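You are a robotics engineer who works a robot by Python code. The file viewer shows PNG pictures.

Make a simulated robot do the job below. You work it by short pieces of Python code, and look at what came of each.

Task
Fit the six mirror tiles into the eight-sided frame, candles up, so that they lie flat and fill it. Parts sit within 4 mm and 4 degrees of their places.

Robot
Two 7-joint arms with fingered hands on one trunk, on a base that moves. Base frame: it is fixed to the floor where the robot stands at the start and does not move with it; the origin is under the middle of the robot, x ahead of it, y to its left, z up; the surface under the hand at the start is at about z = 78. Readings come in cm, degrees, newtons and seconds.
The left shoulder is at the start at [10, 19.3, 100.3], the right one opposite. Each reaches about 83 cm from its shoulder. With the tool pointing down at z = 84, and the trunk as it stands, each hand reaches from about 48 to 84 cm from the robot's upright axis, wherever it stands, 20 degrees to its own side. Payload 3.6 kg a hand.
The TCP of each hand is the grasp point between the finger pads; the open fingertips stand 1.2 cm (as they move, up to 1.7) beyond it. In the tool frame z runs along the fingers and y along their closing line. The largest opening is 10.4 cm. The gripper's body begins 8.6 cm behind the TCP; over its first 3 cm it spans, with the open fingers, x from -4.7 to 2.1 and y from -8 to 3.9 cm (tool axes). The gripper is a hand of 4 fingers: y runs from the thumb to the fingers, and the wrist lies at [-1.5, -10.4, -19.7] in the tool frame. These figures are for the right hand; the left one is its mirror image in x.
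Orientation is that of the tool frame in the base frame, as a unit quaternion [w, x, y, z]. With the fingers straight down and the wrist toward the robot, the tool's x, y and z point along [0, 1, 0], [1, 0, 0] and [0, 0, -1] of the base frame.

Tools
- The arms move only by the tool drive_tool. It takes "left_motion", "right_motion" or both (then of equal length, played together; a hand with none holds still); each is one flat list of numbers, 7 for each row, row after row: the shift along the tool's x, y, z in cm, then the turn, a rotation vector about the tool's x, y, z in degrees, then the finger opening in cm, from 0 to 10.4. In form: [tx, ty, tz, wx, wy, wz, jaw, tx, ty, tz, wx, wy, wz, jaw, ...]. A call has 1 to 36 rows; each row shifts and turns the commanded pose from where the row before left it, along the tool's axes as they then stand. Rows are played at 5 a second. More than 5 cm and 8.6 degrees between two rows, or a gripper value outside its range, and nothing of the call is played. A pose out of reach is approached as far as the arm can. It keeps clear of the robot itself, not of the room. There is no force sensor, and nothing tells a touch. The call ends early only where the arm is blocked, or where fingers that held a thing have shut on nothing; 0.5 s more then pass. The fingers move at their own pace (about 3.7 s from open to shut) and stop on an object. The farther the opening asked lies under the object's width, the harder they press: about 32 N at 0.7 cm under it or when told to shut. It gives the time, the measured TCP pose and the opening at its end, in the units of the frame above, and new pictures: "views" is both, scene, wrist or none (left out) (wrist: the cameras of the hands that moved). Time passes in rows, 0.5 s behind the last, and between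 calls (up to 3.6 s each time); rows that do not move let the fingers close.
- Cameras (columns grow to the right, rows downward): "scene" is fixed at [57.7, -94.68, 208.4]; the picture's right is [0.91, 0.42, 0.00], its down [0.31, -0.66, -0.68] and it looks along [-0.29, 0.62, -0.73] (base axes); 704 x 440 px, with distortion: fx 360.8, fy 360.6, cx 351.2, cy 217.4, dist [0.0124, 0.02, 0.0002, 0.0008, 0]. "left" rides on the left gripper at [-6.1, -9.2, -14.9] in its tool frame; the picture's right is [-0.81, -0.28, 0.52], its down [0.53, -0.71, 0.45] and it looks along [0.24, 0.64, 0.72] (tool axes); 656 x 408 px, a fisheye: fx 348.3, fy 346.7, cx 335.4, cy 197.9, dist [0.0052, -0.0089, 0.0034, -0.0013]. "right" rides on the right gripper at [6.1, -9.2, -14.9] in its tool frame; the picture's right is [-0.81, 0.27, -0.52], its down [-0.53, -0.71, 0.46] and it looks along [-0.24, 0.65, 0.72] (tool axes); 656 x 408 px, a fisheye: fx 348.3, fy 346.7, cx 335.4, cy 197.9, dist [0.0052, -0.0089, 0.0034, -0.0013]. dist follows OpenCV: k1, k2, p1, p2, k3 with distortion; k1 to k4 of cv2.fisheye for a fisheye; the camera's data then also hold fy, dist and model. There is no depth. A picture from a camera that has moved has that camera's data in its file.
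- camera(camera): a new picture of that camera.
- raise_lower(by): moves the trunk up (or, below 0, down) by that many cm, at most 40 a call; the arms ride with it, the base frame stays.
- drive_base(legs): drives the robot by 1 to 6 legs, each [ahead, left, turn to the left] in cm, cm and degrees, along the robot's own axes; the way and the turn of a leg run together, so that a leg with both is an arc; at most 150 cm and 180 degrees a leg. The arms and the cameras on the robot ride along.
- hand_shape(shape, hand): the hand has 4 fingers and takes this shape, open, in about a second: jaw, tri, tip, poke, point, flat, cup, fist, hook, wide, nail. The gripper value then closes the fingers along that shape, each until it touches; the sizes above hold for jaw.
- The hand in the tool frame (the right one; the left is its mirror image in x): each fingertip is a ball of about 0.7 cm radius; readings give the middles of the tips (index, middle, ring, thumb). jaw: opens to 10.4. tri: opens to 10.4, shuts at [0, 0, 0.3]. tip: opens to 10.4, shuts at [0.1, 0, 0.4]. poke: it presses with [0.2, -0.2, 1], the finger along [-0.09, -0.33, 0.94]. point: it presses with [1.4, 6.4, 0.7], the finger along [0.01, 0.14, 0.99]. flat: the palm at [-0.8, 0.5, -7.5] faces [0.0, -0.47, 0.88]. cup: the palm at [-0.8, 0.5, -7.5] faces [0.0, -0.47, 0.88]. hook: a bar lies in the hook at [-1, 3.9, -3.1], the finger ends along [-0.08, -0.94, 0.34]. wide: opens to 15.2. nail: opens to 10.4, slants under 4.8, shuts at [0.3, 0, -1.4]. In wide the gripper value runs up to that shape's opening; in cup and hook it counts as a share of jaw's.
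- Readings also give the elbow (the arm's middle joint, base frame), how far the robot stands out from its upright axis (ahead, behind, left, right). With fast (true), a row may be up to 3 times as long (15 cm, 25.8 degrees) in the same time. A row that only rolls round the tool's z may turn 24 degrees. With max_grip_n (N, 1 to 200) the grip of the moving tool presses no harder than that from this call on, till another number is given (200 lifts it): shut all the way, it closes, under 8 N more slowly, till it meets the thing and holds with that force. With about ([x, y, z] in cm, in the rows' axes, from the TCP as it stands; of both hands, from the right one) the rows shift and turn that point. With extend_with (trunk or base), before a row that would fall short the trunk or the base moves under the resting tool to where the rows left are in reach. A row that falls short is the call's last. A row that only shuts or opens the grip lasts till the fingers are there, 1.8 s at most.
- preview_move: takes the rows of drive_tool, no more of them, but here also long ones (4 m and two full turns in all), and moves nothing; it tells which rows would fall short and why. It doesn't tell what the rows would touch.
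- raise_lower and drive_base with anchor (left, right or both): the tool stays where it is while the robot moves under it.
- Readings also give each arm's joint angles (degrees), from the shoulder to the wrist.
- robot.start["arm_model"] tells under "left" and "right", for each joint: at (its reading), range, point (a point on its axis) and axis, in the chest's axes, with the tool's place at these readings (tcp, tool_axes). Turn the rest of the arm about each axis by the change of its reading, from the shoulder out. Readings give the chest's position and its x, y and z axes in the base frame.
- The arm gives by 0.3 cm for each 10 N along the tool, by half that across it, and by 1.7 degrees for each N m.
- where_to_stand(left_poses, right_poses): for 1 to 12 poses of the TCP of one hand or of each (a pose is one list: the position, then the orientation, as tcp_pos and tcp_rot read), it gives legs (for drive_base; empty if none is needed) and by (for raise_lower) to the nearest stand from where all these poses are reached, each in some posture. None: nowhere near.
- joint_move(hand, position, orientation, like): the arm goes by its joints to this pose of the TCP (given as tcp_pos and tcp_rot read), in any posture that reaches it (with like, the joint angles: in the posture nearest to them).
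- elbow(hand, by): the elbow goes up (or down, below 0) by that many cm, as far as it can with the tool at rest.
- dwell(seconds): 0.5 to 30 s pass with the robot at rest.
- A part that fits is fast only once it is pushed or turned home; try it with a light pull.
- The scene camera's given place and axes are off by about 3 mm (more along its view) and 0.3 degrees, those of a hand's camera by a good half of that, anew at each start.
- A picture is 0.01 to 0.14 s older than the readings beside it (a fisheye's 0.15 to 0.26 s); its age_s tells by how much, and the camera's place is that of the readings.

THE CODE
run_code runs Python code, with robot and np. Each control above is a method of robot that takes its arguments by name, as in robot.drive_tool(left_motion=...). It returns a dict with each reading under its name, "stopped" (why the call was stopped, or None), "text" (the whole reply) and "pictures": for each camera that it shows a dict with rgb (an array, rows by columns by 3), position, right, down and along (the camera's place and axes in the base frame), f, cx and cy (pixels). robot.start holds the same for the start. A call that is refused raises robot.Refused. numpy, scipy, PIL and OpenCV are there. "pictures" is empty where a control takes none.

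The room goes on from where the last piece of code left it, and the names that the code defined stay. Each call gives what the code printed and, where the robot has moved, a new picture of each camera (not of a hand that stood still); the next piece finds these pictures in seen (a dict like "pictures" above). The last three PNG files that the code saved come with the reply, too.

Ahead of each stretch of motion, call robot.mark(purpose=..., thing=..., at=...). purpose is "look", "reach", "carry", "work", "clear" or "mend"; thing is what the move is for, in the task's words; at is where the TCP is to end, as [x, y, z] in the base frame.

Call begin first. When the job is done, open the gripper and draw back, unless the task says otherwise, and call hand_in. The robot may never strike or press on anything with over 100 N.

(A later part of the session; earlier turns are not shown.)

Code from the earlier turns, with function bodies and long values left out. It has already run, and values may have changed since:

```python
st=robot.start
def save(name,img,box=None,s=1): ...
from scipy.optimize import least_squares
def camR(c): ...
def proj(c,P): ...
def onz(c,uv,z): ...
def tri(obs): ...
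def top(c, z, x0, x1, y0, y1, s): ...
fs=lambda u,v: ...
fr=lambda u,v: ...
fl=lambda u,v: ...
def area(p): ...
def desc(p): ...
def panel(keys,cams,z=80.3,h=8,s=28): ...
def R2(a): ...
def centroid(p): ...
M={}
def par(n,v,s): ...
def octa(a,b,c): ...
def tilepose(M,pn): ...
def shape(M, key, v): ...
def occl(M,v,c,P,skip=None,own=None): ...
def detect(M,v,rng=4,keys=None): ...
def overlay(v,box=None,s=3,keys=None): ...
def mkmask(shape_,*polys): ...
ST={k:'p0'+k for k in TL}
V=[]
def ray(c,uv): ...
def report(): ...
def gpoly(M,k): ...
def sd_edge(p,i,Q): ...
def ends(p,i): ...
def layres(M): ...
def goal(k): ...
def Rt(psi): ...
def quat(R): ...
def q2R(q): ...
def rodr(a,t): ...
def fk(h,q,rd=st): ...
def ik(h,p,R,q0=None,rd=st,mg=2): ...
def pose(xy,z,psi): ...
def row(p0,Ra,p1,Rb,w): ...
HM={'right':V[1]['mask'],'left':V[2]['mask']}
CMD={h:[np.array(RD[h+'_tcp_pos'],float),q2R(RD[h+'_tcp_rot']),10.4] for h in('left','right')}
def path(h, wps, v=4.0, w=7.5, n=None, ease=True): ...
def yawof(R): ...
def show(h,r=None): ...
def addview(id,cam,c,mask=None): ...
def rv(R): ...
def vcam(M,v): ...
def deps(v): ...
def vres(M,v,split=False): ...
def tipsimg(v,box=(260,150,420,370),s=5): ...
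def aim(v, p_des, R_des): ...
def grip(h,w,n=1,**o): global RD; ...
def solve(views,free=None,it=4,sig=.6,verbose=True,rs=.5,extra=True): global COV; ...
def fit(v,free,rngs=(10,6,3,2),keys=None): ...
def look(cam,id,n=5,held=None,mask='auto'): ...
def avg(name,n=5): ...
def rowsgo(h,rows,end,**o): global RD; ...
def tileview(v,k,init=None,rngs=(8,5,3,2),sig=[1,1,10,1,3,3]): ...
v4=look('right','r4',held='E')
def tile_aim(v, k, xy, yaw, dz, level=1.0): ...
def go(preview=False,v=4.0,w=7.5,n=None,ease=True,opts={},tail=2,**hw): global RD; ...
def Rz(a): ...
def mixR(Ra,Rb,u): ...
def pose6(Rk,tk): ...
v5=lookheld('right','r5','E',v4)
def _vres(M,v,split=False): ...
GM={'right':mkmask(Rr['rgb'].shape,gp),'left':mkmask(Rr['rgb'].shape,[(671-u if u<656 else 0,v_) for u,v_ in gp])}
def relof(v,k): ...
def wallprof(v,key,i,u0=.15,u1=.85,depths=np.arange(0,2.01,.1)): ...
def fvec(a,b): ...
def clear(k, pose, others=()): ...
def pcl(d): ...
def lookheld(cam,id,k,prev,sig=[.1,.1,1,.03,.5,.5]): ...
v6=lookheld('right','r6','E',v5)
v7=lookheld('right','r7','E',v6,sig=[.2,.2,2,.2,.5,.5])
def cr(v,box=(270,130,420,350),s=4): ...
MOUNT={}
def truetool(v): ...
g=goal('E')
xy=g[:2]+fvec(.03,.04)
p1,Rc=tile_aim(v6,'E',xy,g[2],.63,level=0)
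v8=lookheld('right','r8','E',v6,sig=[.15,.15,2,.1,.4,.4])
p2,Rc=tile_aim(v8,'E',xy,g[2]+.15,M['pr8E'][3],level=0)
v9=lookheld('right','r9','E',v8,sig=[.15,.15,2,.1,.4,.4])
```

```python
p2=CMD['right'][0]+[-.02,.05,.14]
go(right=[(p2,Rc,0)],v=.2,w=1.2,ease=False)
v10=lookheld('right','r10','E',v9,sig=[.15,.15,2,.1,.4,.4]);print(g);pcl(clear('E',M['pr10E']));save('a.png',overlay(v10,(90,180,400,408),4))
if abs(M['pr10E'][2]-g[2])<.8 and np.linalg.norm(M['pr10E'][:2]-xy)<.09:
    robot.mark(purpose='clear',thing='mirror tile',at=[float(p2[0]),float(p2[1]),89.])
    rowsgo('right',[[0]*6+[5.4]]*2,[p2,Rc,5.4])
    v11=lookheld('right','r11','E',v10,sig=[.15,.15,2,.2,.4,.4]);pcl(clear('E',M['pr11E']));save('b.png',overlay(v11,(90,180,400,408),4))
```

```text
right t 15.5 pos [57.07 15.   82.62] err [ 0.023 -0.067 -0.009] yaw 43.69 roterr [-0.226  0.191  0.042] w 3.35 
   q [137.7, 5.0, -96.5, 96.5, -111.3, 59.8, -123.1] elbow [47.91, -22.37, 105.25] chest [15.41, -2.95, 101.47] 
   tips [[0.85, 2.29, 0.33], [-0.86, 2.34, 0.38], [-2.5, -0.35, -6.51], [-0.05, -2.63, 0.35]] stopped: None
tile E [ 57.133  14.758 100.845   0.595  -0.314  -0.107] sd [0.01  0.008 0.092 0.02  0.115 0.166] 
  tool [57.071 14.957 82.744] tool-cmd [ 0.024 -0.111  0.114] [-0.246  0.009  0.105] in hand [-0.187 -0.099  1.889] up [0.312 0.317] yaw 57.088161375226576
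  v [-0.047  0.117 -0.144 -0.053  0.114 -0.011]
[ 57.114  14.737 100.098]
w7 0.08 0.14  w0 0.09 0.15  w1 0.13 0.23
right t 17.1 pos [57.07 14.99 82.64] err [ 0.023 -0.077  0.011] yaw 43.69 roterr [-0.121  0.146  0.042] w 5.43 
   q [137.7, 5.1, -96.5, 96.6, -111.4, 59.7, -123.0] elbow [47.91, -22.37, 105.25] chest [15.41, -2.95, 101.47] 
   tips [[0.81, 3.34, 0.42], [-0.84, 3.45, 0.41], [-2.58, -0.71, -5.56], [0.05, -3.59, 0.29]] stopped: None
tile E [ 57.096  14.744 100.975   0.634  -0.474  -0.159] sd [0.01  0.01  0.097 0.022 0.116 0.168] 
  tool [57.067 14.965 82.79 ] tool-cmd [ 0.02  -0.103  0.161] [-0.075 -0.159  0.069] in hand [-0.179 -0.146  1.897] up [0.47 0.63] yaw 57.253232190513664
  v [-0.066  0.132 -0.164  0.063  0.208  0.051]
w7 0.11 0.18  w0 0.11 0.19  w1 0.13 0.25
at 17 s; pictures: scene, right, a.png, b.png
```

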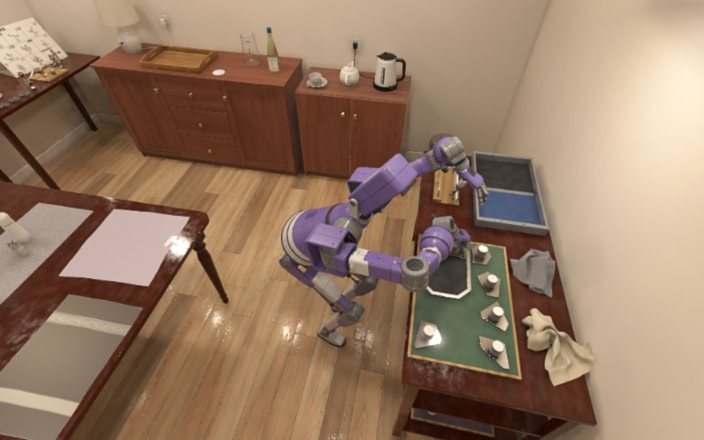

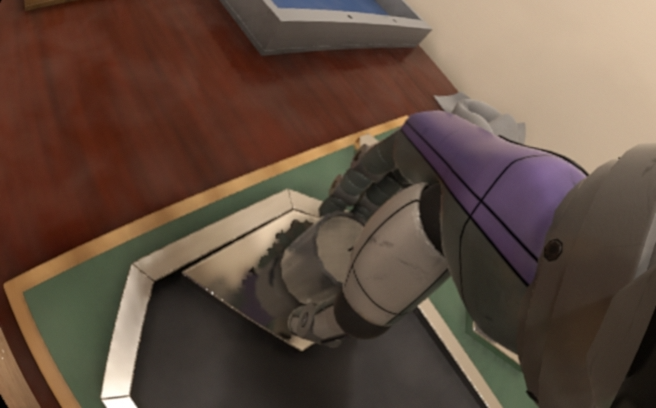

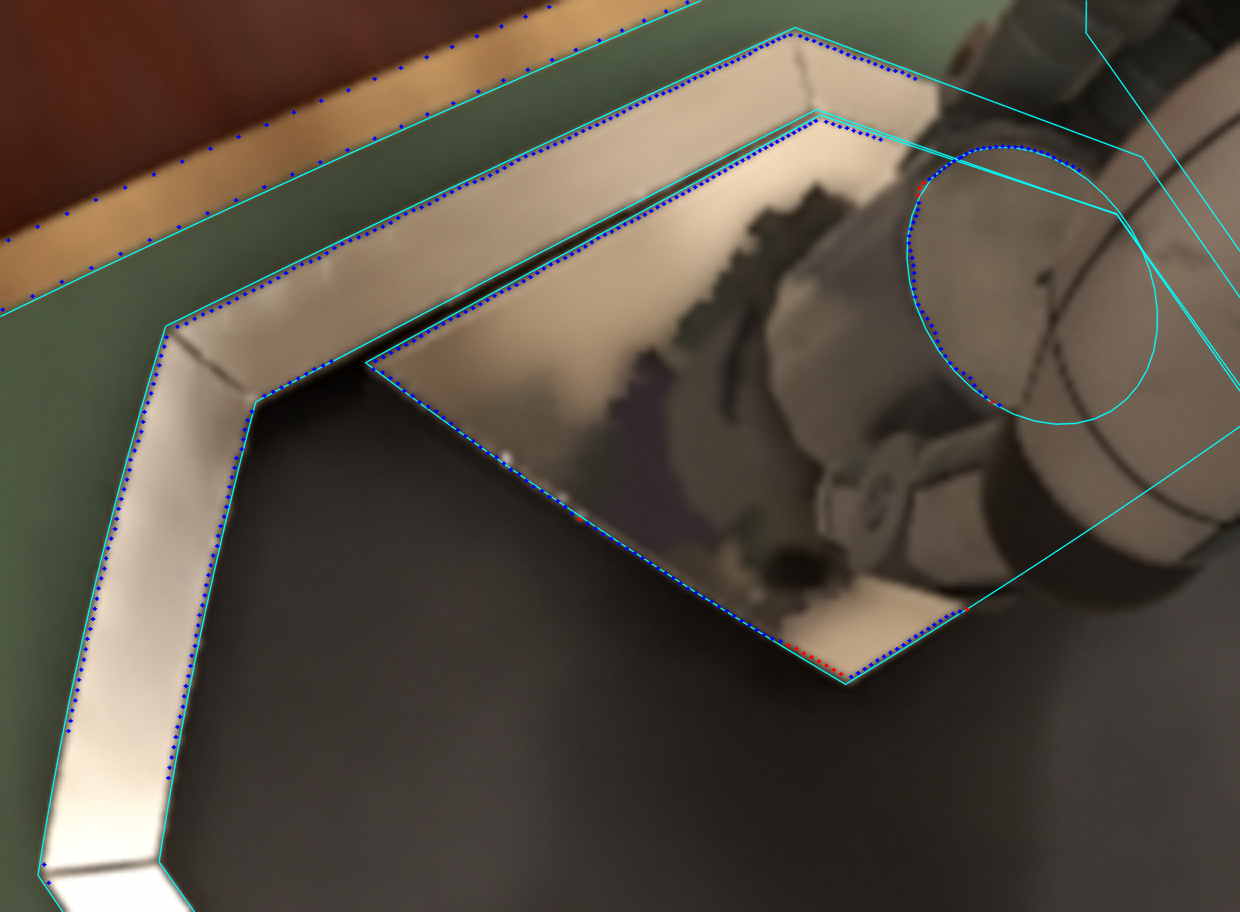

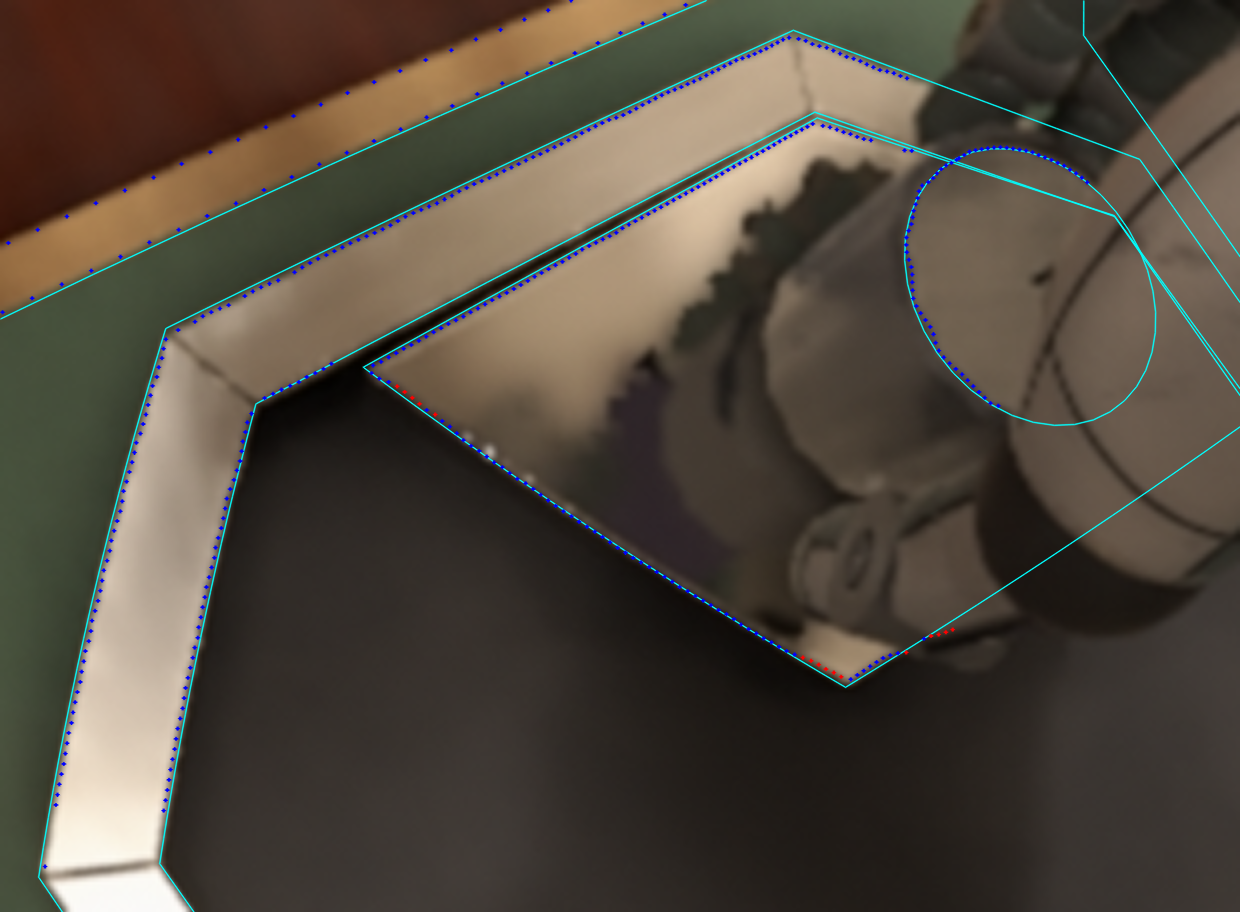

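```python
par('zf',[.55],.2)
def settle(k,init):
    n='p1'+k;par(n,[*init[:3],M['zf'][0],0,0],[.5,.5,3,.3,.02,.02]);ST[k]=n;return n
settle('E',M['pr11E']);v11['st']['E']='p1E';v11['mask']=HM['right'];detect(M,v11,2)
for x in (v6,v8,v9,v10): V[:]=[y for y in V if y is not x]
pF=M['p0F'][:2];p0,Ra,_=CMD['right']
robot.mark(purpose='reach',thing='mirror tile',at=[*map(float,pF),82.3])
go(right=[(p0+[0,0,4.5],Ra,5.8),([57.5,3,90],Rt(33),6.4),([58,-19,90],Rt(6),6.4),([*pF,87.2],Rt(0),6.4)],tail=1)
v12=look('right','r12');vl2=look('left','l2',mask=V[2]['mask']);solve(V)
print(M['p1E'],goal('E'),M['gap'],M['bev'],M['fr'],M['th']);pcl(clear('E',M['p1E']))
save('a.png',overlay(v12,s=2));save('b.png',overlay(vl2,(370,150,656,408),4))
```

```text
right t 20.6 pos [ 58.63 -28.26  87.43] err [ 0.3   -0.107  0.23 ] yaw -0.16 roterr [ 0.243  0.081 -0.162] w 6.43 
   q [145.6, 72.6, -96.5, 125.7, -109.7, 73.5, -123.3] elbow [28.77, -51.22, 103.67] chest [15.24, -3.07, 101.64] 
   tips [[0.82, 3.84, 0.37], [-0.87, 3.8, 0.27], [-2.58, -0.71, -5.56], [-0.09, -3.87, 0.31]] stopped: None
s0 385 0.11; r0 1194 0.11; l0 1202 0.12; r1 1199 0.10; l1 1372 0.12; r2 1213 0.12; r3 1063 0.11; r4 1078 0.11; r5 776 0.12; r11 704 0.10; r12 893 0.12; l2 1355 0.11; 
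[ 57.133  14.801 101.191   0.538  -0.002   0.   ] [ 57.136  14.794 100.142] [0.154 0.227] [0.077 0.156 0.093 0.223] [56.332  4.78  13.882  8.844 13.523  4.029  1.334 80.719] [80.245  3.832  1.843]
w7 0.07 0.15  w0 0.08 0.17  w1 0.12 0.26
at 21 s; pictures: scene, right, a.png, b.png
```

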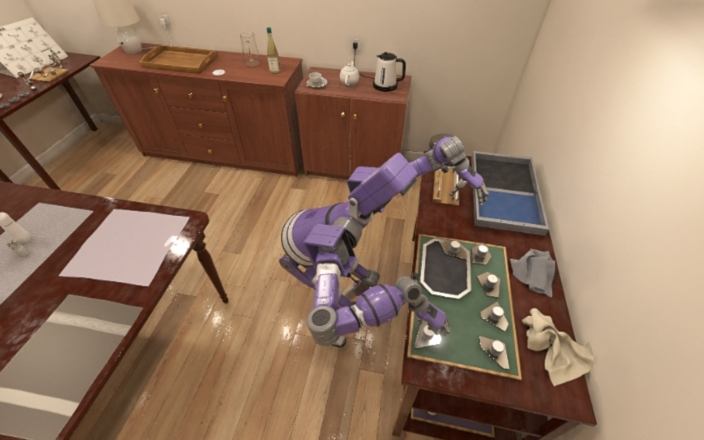

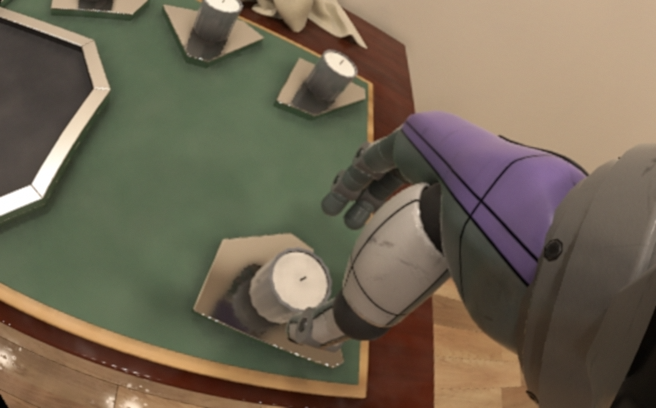

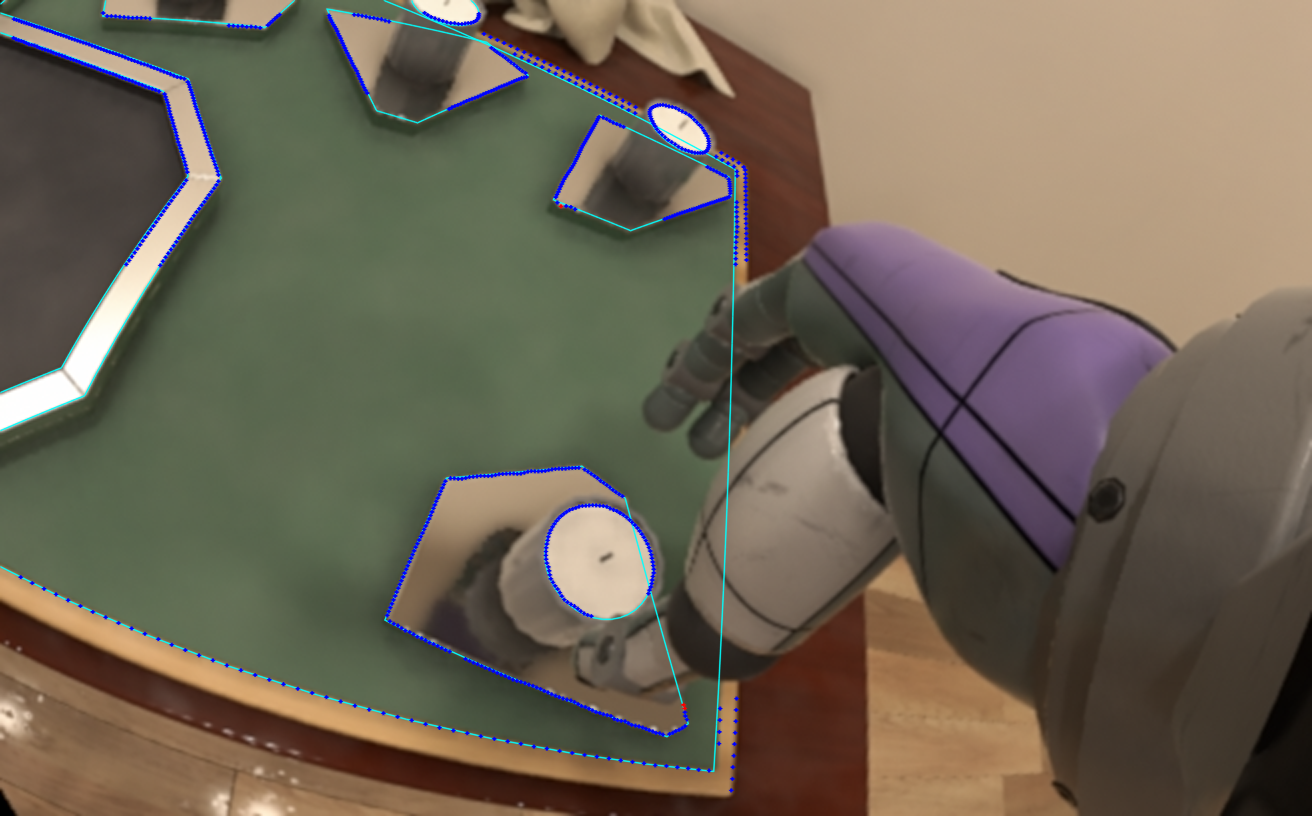

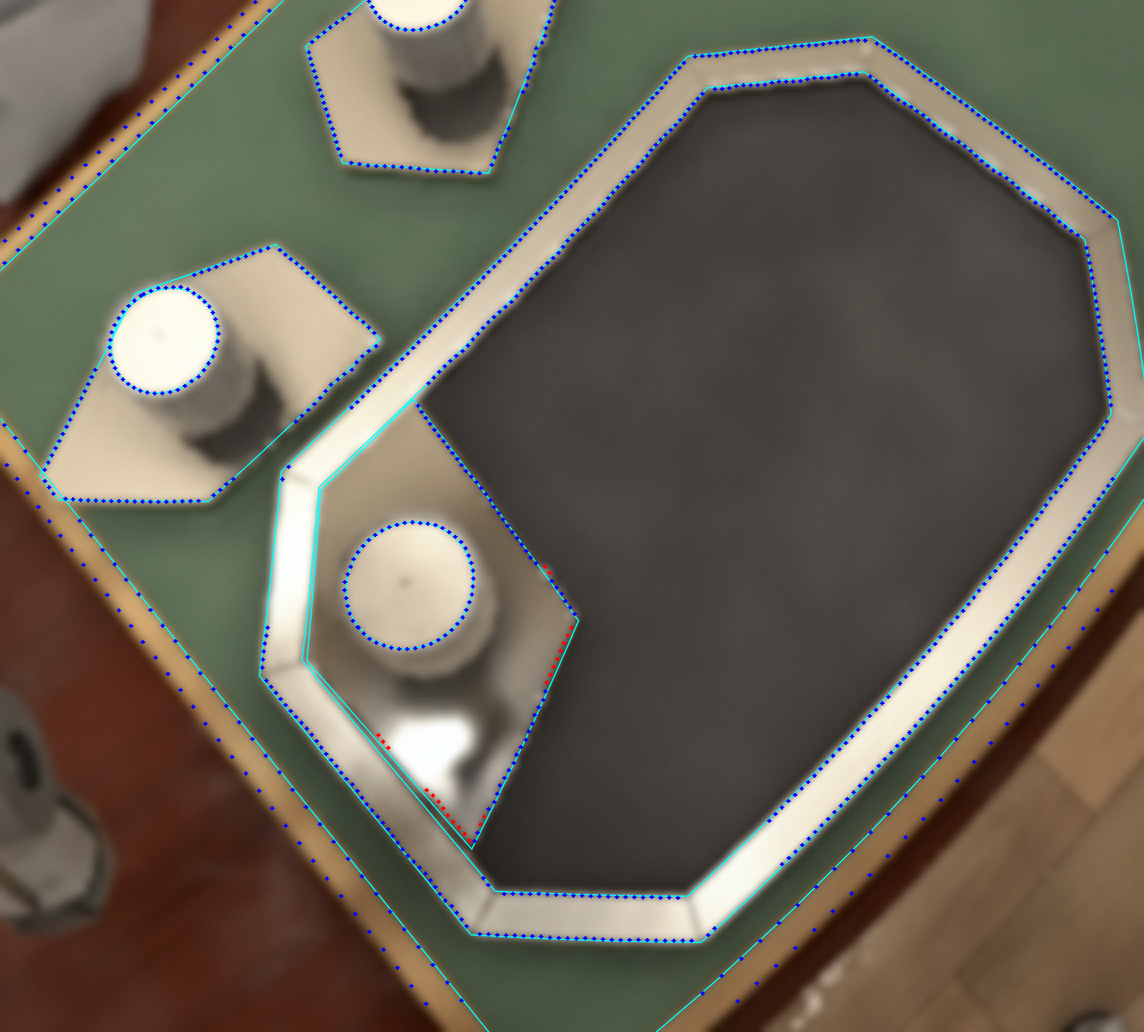

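```python
pA=M['p0A'][:2]
robot.mark(purpose='reach',thing='mirror tile',at=[*map(float,pA),82.3])
RD=robot.hand_shape(shape='tri',hand='left')
CMD['left']=[np.array(RD['left_tcp_pos'],float),q2R(RD['left_tcp_rot']),10.4];print(CMD['left'][0],truetool(vl2)[0])
go(left=[([*pA,87.2],Rt(-50),6.2)])
vl3=look('left','l3');solve(V);p,R=truetool(vl3);print(p,M['p0A'],rv(R@Rt(-50).T),M['m_left'],M['v_l3'],M['p1E'],M['gap'])
save('a.png',overlay(vl3,s=2));save('b.png',tipsimg(vl3,(251,150,411,370),4))
```

```text
[ 55.34  18.78 108.45] [ 55.391  18.611 108.56 ]
left t 23.7 pos [68.43 17.95 87.15] err [-0.08  -0.088 -0.05 ] yaw -49.87 roterr [ 0.078 -0.215  0.133] w 6.14 
   q [115.8, 50.8, -59.7, 86.7, 91.6, -74.9, -17.4] elbow [38.56, 38.87, 97.11] chest [15.41, -2.98, 101.55] 
   tips [[-0.86, 3.81, 0.38], [0.91, 3.68, 0.43], [2.53, -0.64, -5.54], [0.02, -3.8, 0.34]] stopped: None
s0 385 0.11; r0 1194 0.11; l0 1202 0.12; r1 1199 0.10; l1 1372 0.12; r2 1213 0.12; r3 1063 0.11; r4 1078 0.11; r5 776 0.12; r11 704 0.10; r12 893 0.13; l2 1355 0.11; l3 1485 0.12; 
[68.499 17.926 87.245] [68.448 18.051  0.     0.     0.     0.   ] [ 0.042 -0.052 -0.04 ] [-0.074  0.053  0.085 -0.135  0.063  0.052] [-0.086  0.044  0.024  0.096  0.139 -0.043] [ 57.081  14.798 101.166   0.562  -0.006  -0.002] [0.147 0.229]
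at 24 s; pictures: scene, left, a.png, b.png
```

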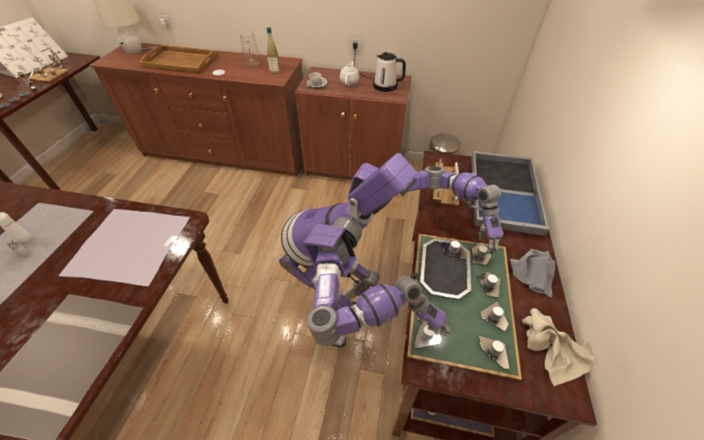

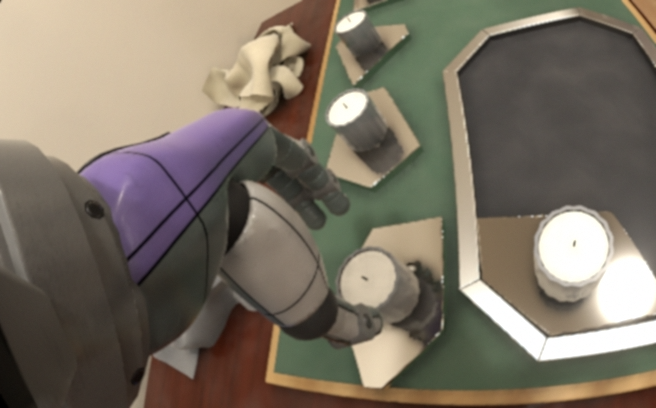

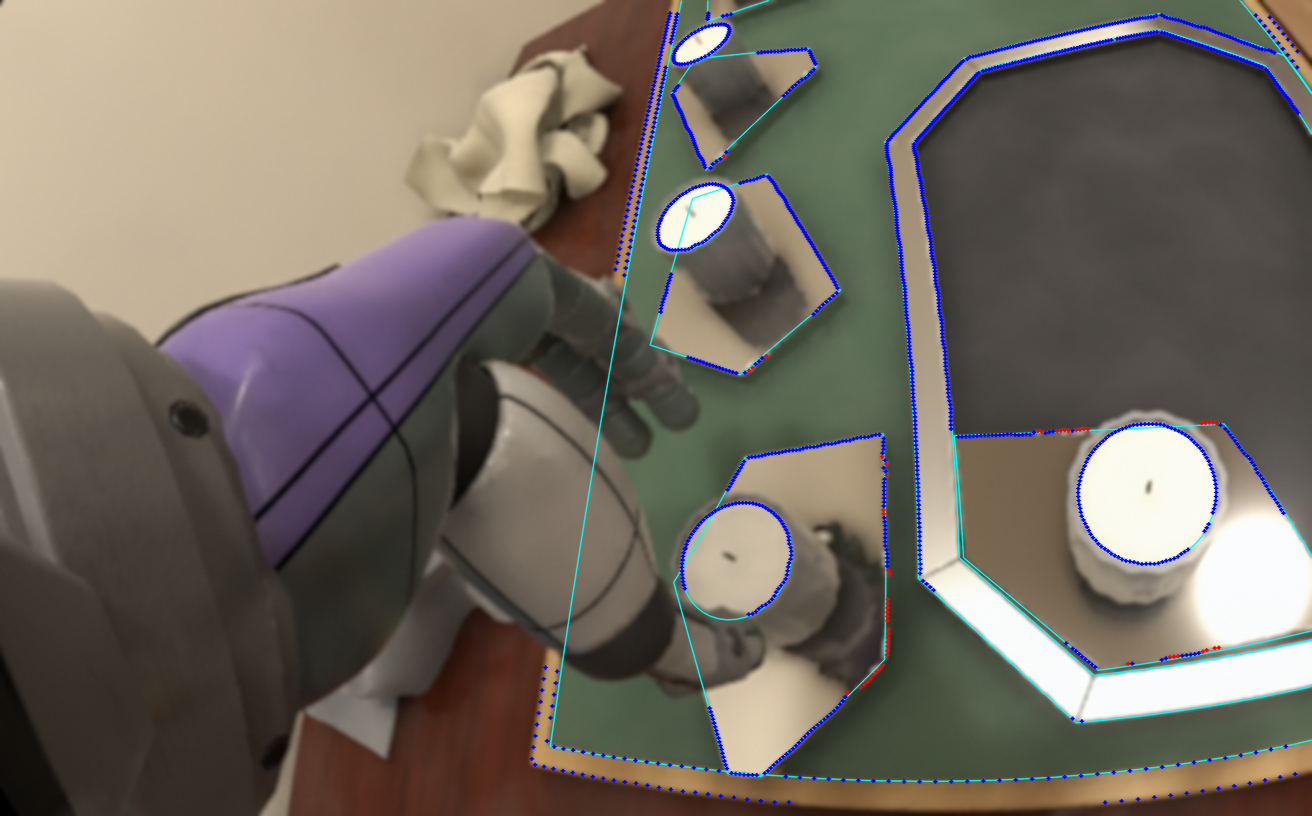

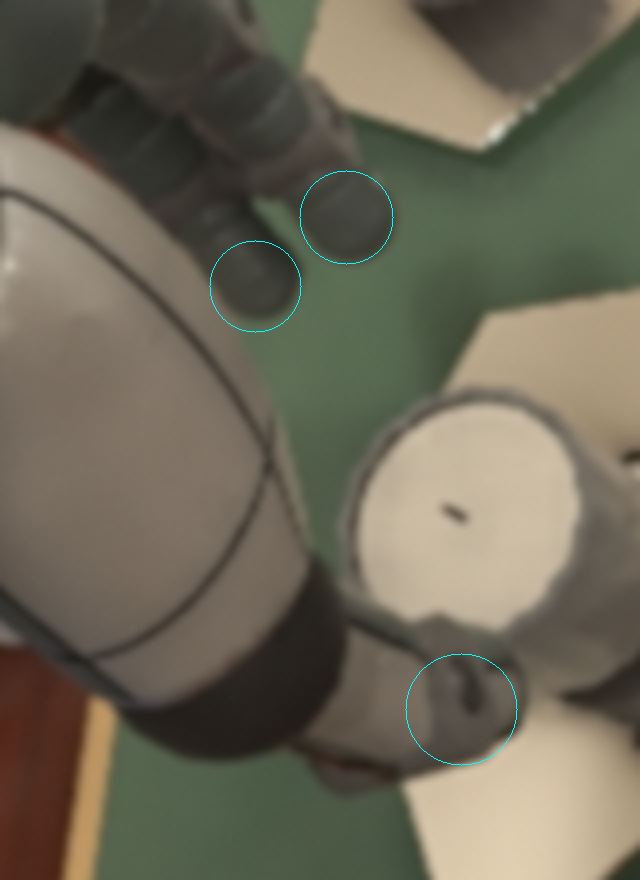

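```python
def pick(h,k,vh,id,psi,off=(0,0),wgrip=3.2,fmax=20):
    Rd=Rt(psi);pd=np.r_[M['p0'+k][:2],M['th'][0]+1.9]-Rd@[off[0],off[1],0]
    pc,Rc=aim(vh,pd,Rd)
    rows,end=path(h,[(pc,Rc,5.4)],v=1.6)
    rowsgo(h,np.vstack([rows,[[0]*6+[wgrip]]*3]),[pc,Rc,wgrip],max_grip_n=fmax)
    v=look(h,id,held=k,mask=GM[h]);tileview(v,k,rngs=(5,3,2),sig=[.3,.3,3,.01,.05,.05]);return v
vl4=pick('left','A',vl3,'l4',-50,off=(0,-.05));save('a.png',overlay(vl4,(280,150,600,408),4))
```

```text
left t 26.8 pos [68.56 17.81 82.16] err [ 0.069 -0.315  0.018] yaw -49.87 roterr [ 0.121 -0.268  0.093] w 3.47 
   q [111.0, 52.1, -62.2, 88.2, 90.2, -68.5, -18.5] elbow [37.27, 39.36, 95.42] chest [15.42, -2.98, 101.57] 
   tips [[-0.87, 2.48, 0.34], [0.92, 2.62, 0.48], [2.5, -0.62, -6.42], [-0.06, -2.4, 0.39]] stopped: None
tile A [68.672 17.753  0.199  0.007  0.007 -0.002] sd [0.007 0.005 0.078 0.008 0.044 0.046] 
  tool [68.415 17.841 82.3  ] tool-cmd [-0.076 -0.284  0.158] [ 0.14  -0.279  0.082] in hand [0.131 0.23  2.006] up [0.23  0.075] yaw 50.07748792542504
at 27 s; pictures: scene, left, a.png
```

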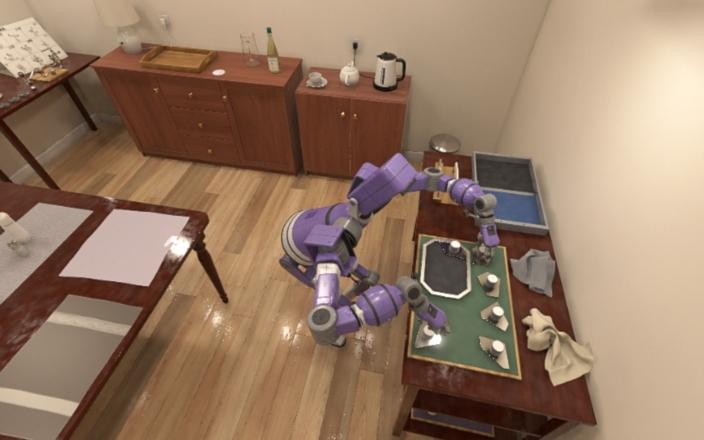

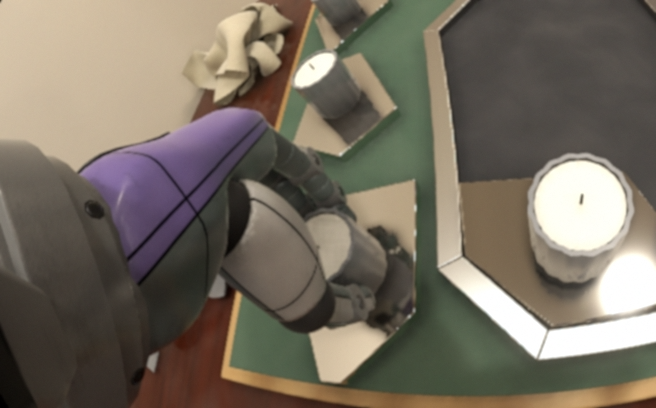

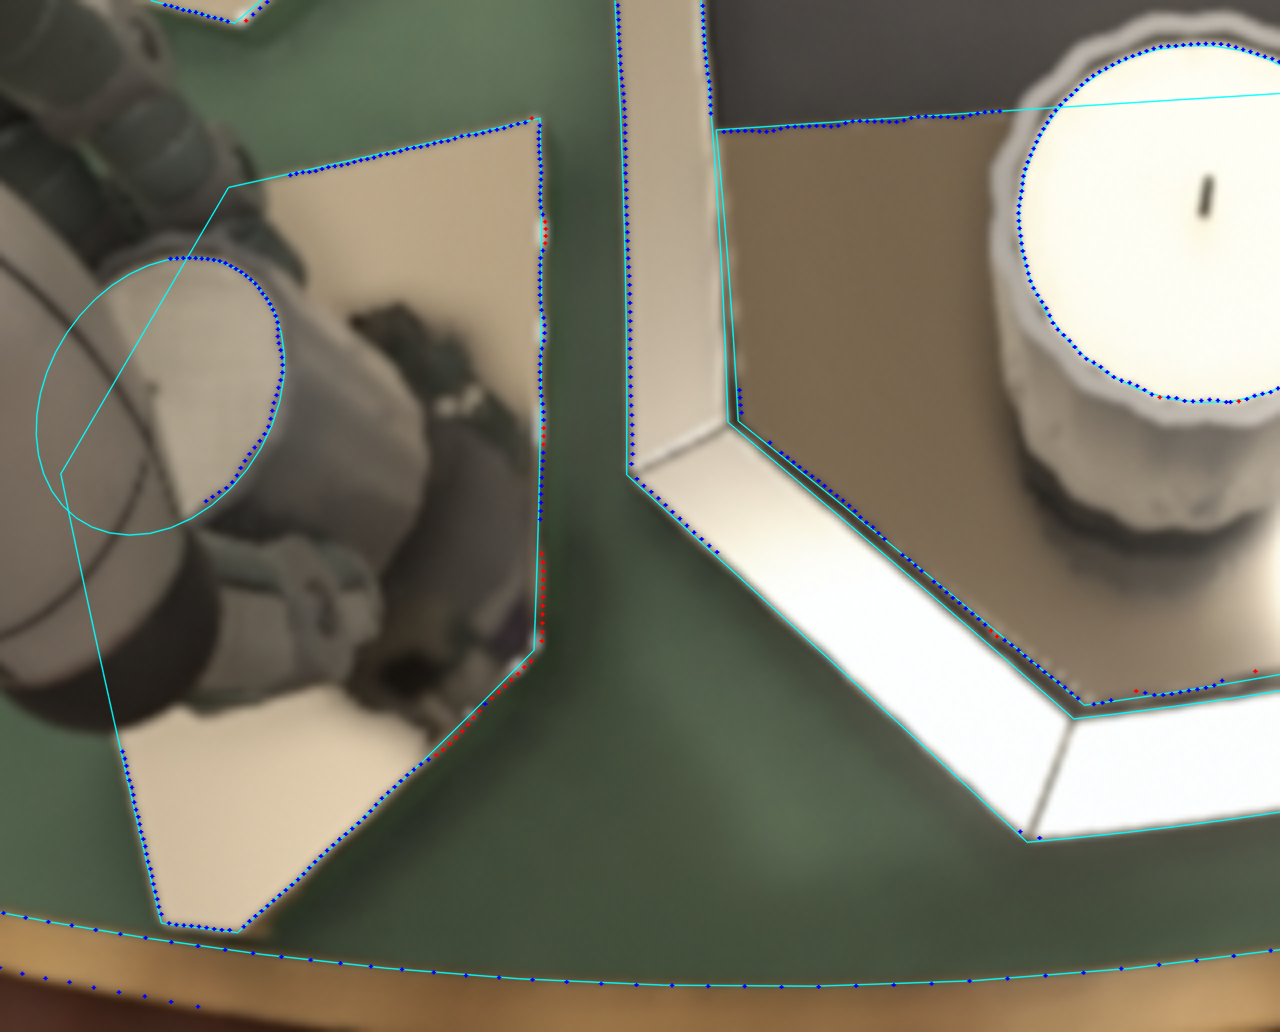

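```python
def target(k,placed,gw=.10,gt=.17):
    g=goal(k)
    def f(x):
        d=clear(k,x,placed);r=np.concatenate([(y-(gw if n[0]=='w' else gt)) for n,y in d.items()])
        return np.r_[np.where(r<0,2*r,r),.3*(x[:2]-g[:2]),.1*(x[2]-g[2])]
    x=least_squares(f,g).x;print('goal',g,'target',x);pcl(clear(k,x,placed));return x
tA=target('A','E');free=fvec(.03,-.2)
pc,Rc=tile_aim(vl4,'A',tA[:2]+free,tA[2],2.1,level=0);pc=pc+(truetool(vl4)[0]-CMD['left'][0])*.5
p0,Ra,w_=CMD['left'];d=np.r_[(pc-p0)[:2],0]
robot.mark(purpose='carry',thing='mirror tile',at=[float(pc[0]),float(pc[1]),float(pc[2]-1.55)])
go(left=[(p0+[0,0,3.5],Ra,w_),(p0+d*.15+[0,0,7.4],Ra,w_),(p0+d*.55+[0,0,8.2],Rc,w_),(p0+d*.93+[0,0,7.4],Rc,w_),(pc+[0,0,2.5],Rc,w_),(pc,Rc,w_)],v=3.2)
vl5=lookheld('left','l5','A',vl4,sig=[.1,.1,1.5,.05,.7,.7]);pcl(clear('A',M['pl5A'],'E'));save('a.png',overlay(vl5,(240,130,560,408),4))
```

```text
goal [49.727 10.213 -0.331] target [49.688 10.227 -0.048]
w1 0.12 0.12  w2 0.09 0.11  w3 0.10 0.14  E 0.25 0.15
left t 29.9 pos [49.54 10.14 84.41] err [-0.007 -0.131  0.096] yaw -50.23 roterr [ 0.003  0.055 -0.022] w 3.44 
   q [110.1, 67.3, -61.5, 136.9, 82.8, -67.9, 19.0] elbow [31.06, 44.2, 97.09] chest [15.42, -2.98, 101.58] 
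   tips [[-0.87, 2.48, 0.34], [0.83, 2.55, 0.34], [2.57, -0.45, -6.54], [-0.1, -2.41, 0.32]] stopped: None
tile A [49.685  9.971  0.188  2.186 -0.461  0.76 ] sd [0.01  0.007 0.108 0.015 0.092 0.123] 
  tool [49.49  10.1   84.511] tool-cmd [-0.057 -0.171  0.197] [-0.04  -0.027 -0.127] in hand [0.071 0.222 2.038] up [0.808 0.177] yaw 50.52275037674615
  v [-0.047  0.047 -0.012 -0.049 -0.033  0.053]
w1 0.36 0.37  w2 0.20 0.24  w3 0.02 0.10  E 0.40 0.33
at 30 s; pictures: scene, left, a.png
```

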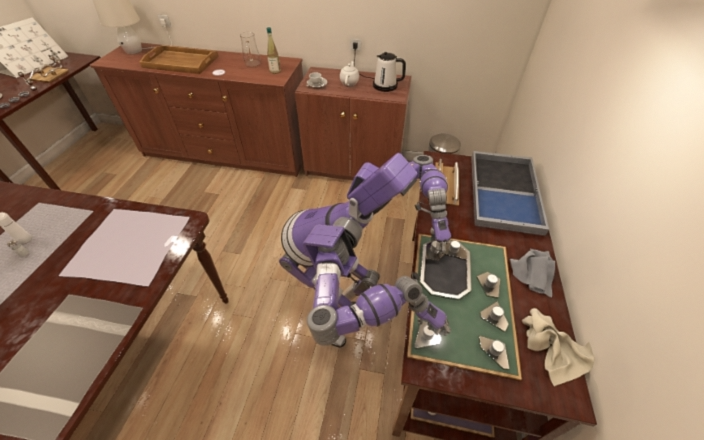

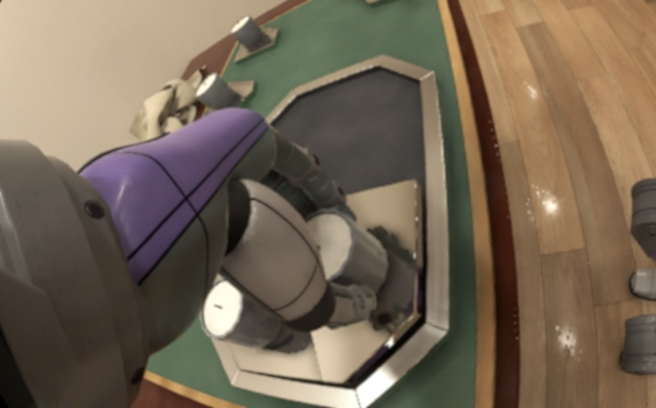

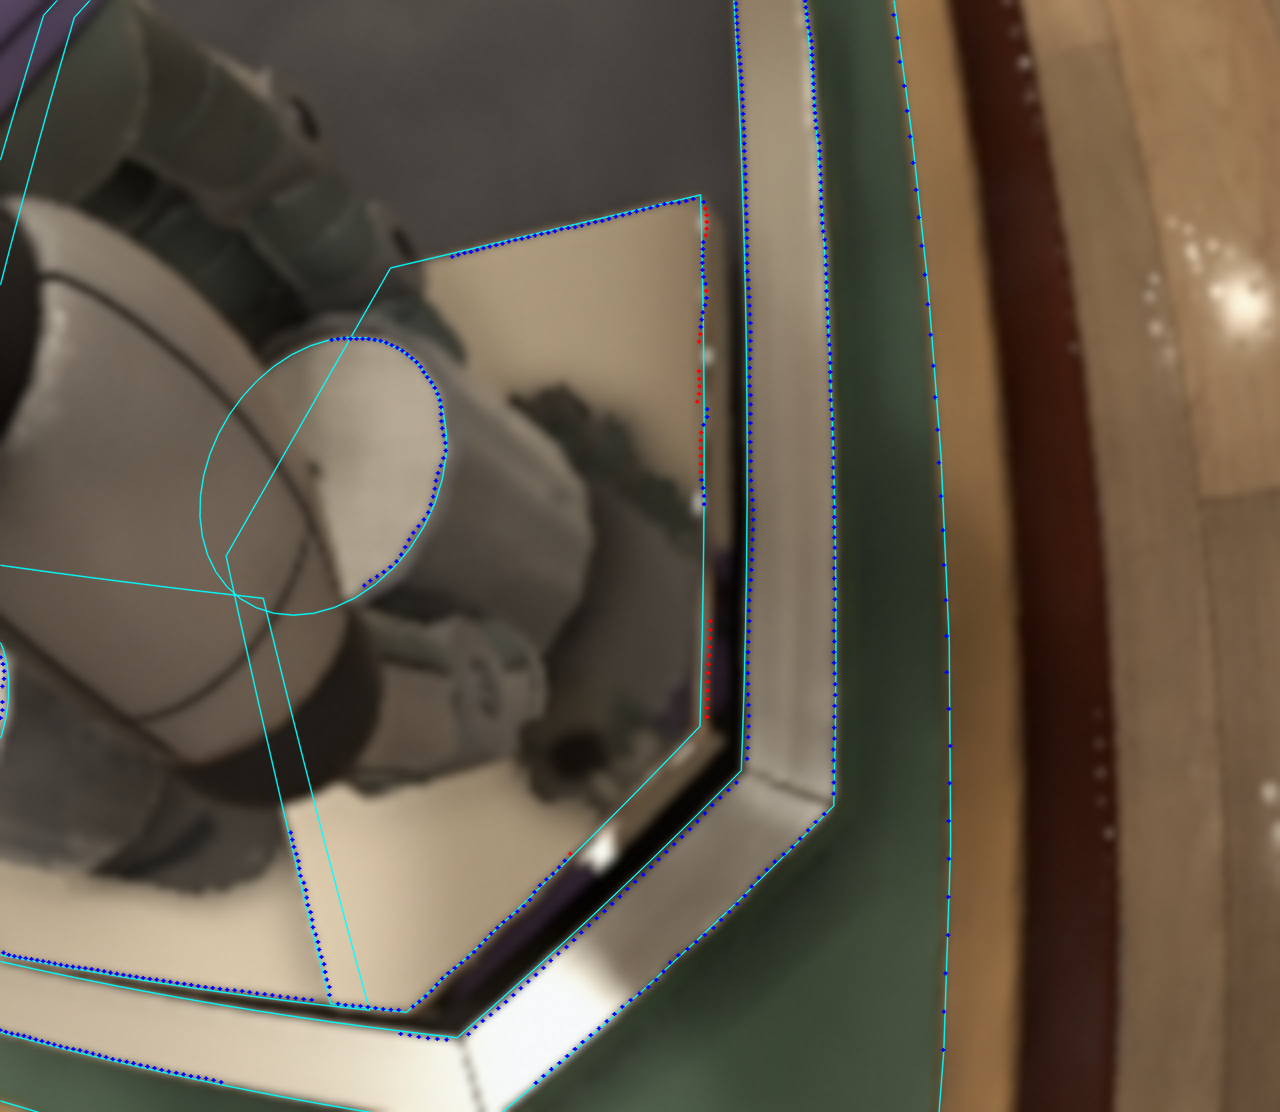

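```python
xy=tA[:2]+fvec(.07,-.12);pcl(clear('A',np.r_[xy,tA[2]-.1],'E'))
p1,Rc=tile_aim(vl5,'A',xy,tA[2]-.1,1.8,level=.4);p2,_=tile_aim(vl5,'A',xy,tA[2]-.1,.85,level=.4)
go(left=[(p1,Rc,w_),(p2,Rc,w_)],v=.45)
vl6=lookheld('left','l6','A',vl5,sig=[.1,.1,1.5,.05,.7,.7]);pcl(clear('A',M['pl6A'],'E'));save('a.png',overlay(vl6,(240,130,560,408),4))
```

```text
w1 0.24 0.24  w2 0.23 0.24  w3 0.17 0.20  E 0.24 0.12
left t 31.2 pos [49.59 10.18 83.11] err [-0.046 -0.242  0.133] yaw -50.85 roterr [-0.06   0.039 -0.303] w 3.53 
   q [108.1, 67.7, -62.4, 137.1, 80.5, -66.3, 18.0] elbow [30.81, 44.15, 96.66] chest [15.42, -2.98, 101.58] 
   tips [[-0.87, 2.48, 0.34], [0.9, 2.65, 0.37], [2.57, -0.45, -6.54], [-0.02, -2.41, 0.31]] stopped: None
tile A [49.808 10.119 -0.415  0.9    0.172 -0.124] sd [0.01  0.011 0.105 0.023 0.099 0.157] 
  tool [49.602 10.195 83.196] tool-cmd [-0.034 -0.227  0.219] [ 0.069 -0.171 -0.282] in hand [0.096 0.185 2.01 ] up [0.255 0.165] yaw 50.411706028177406
  v [-0.007  0.105 -0.101 -0.044 -0.034  0.026]
w1 0.26 0.26  w2 0.27 0.26  w3 0.20 0.20  E 0.24 0.08
at 31 s; pictures: scene, left, a.png
```

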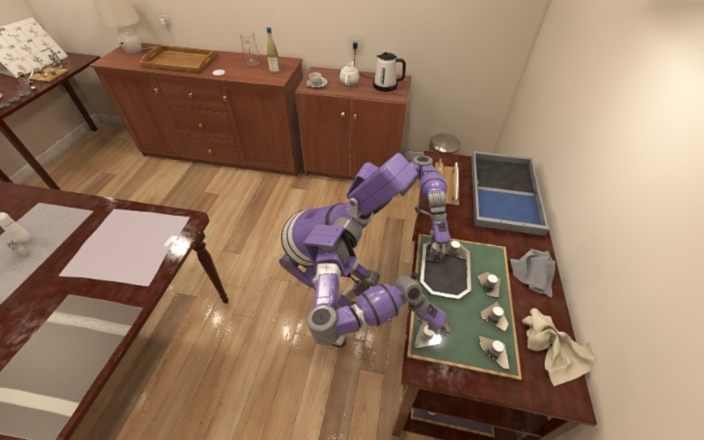

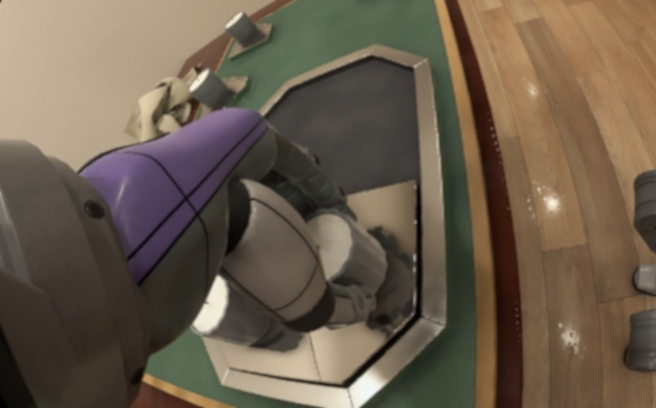

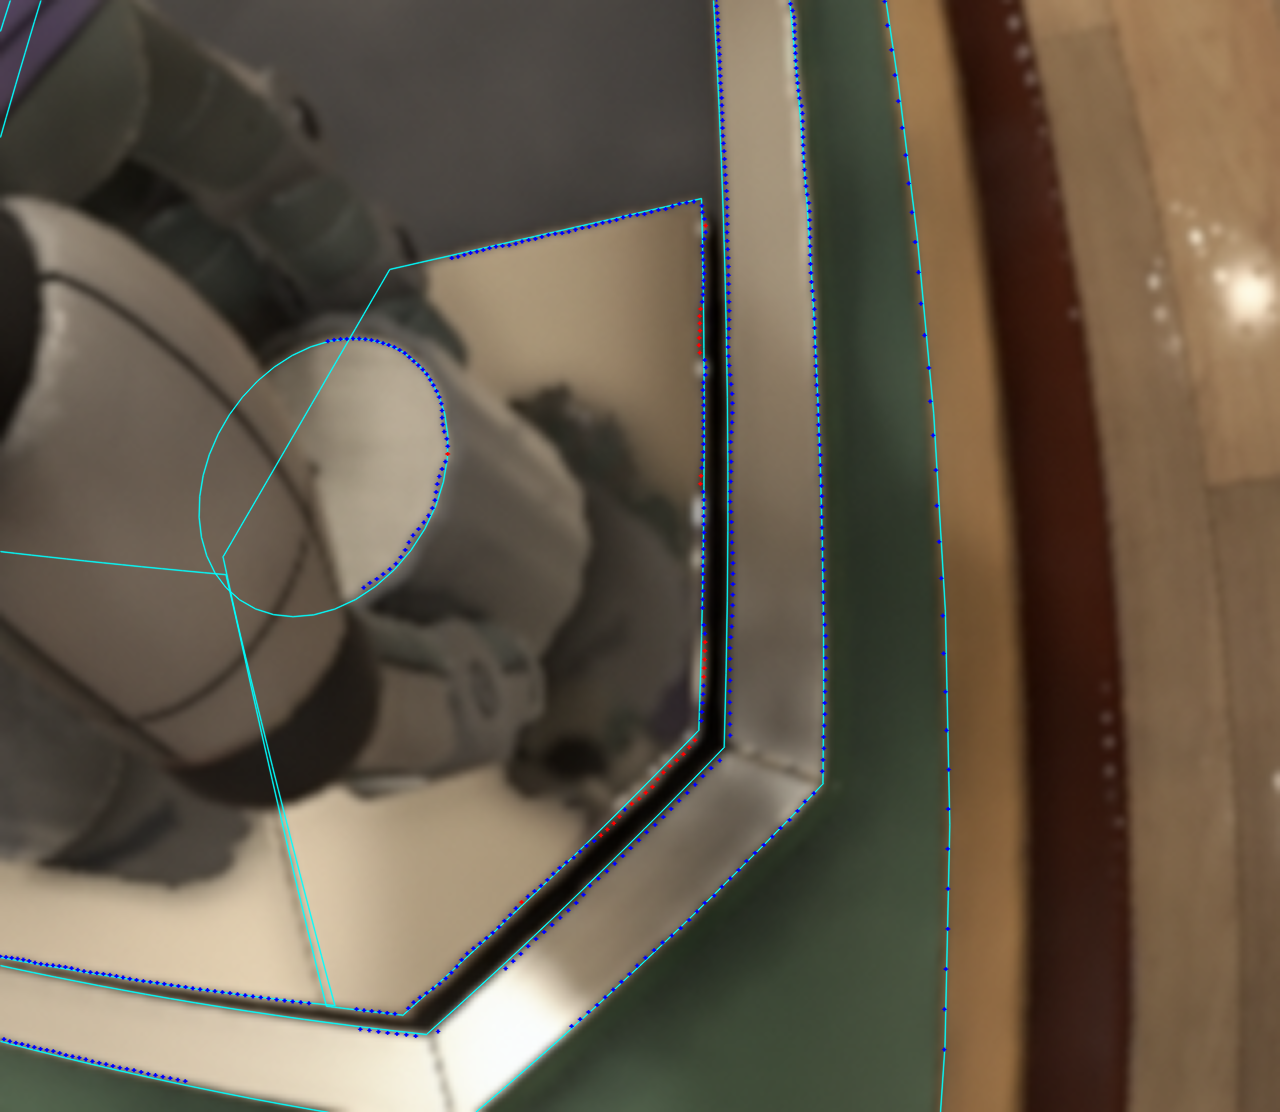

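```python
def setdown(h,k,v,t,placed,id,tolp=.08,tola=.8,box=None):
    w_=CMD[h][2];zf=M['p1E'][3]
    p1,Rc=tile_aim(v,k,t[:2],t[2],zf+.17,level=0);p2,_=tile_aim(v,k,t[:2],t[2],zf-.08,level=0)
    go(**{h:[(p1,Rc,w_),(p2,Rc,w_)]},v=.25,w=1.2,ease=False,tail=1)
    v2=lookheld(h,id,k,v,sig=[.1,.1,1.5,.05,.5,.5]);q=M['p'+id+k];pcl(clear(k,q,placed))
    box=box or ((240,130,560,408) if h=='left' else (110,130,430,408));save('a.png',overlay(v2,box,4))
    if abs(q[2]-t[2])<tola and np.linalg.norm(q[:2]-t[:2])<tolp and q[3]<zf+.15: release(h,k,q)
    else: print('NOT released')
    return v2
def release(h,k,q):
    p=CMD[h][0];robot.mark(purpose='clear',thing='mirror tile',at=[float(p[0]),float(p[1]),88.])
    rowsgo(h,[[0]*6+[5.4]],[p,CMD[h][1],5.4]);settle(k,q)
tA=target('A','E',gw=.08,gt=.16)
vl7=setdown('left','A',vl6,tA,'E','l7')
```

```text
goal [49.727 10.213 -0.331] target [49.672 10.248 -0.1  ]
w1 0.09 0.10  w2 0.07 0.08  w3 0.09 0.13  E 0.25 0.14
left t 32.1 pos [49.64 10.43 82.72] err [ 0.14  -0.119  0.16 ] yaw -50.23 roterr [-0.022 -0.069 -0.001] w 3.53 
   q [107.5, 68.2, -62.5, 137.5, 79.7, -65.9, 18.5] elbow [30.21, 44.16, 96.96] chest [15.41, -3.0, 101.58] 
   tips [[-0.87, 2.48, 0.34], [0.9, 2.65, 0.37], [2.57, -0.45, -6.54], [-0.02, -2.41, 0.31]] stopped: None
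tile A [49.799 10.246 -0.323  0.634 -0.223  0.414] sd [0.01  0.01  0.106 0.022 0.1   0.156] 
  tool [49.571 10.348 82.945] tool-cmd [ 0.071 -0.201  0.385] [-0.04  -0.206 -0.126] in hand [0.096 0.216 2.025] up [0.879 0.311] yaw 50.032227375707514
  v [-0.213  0.108 -0.1    0.042 -0.14  -0.017]
w1 0.13 0.13  w2 0.19 0.19  w3 0.22 0.23  E 0.16 0.02
NOT released
at 32 s; pictures: scene, a.png
```

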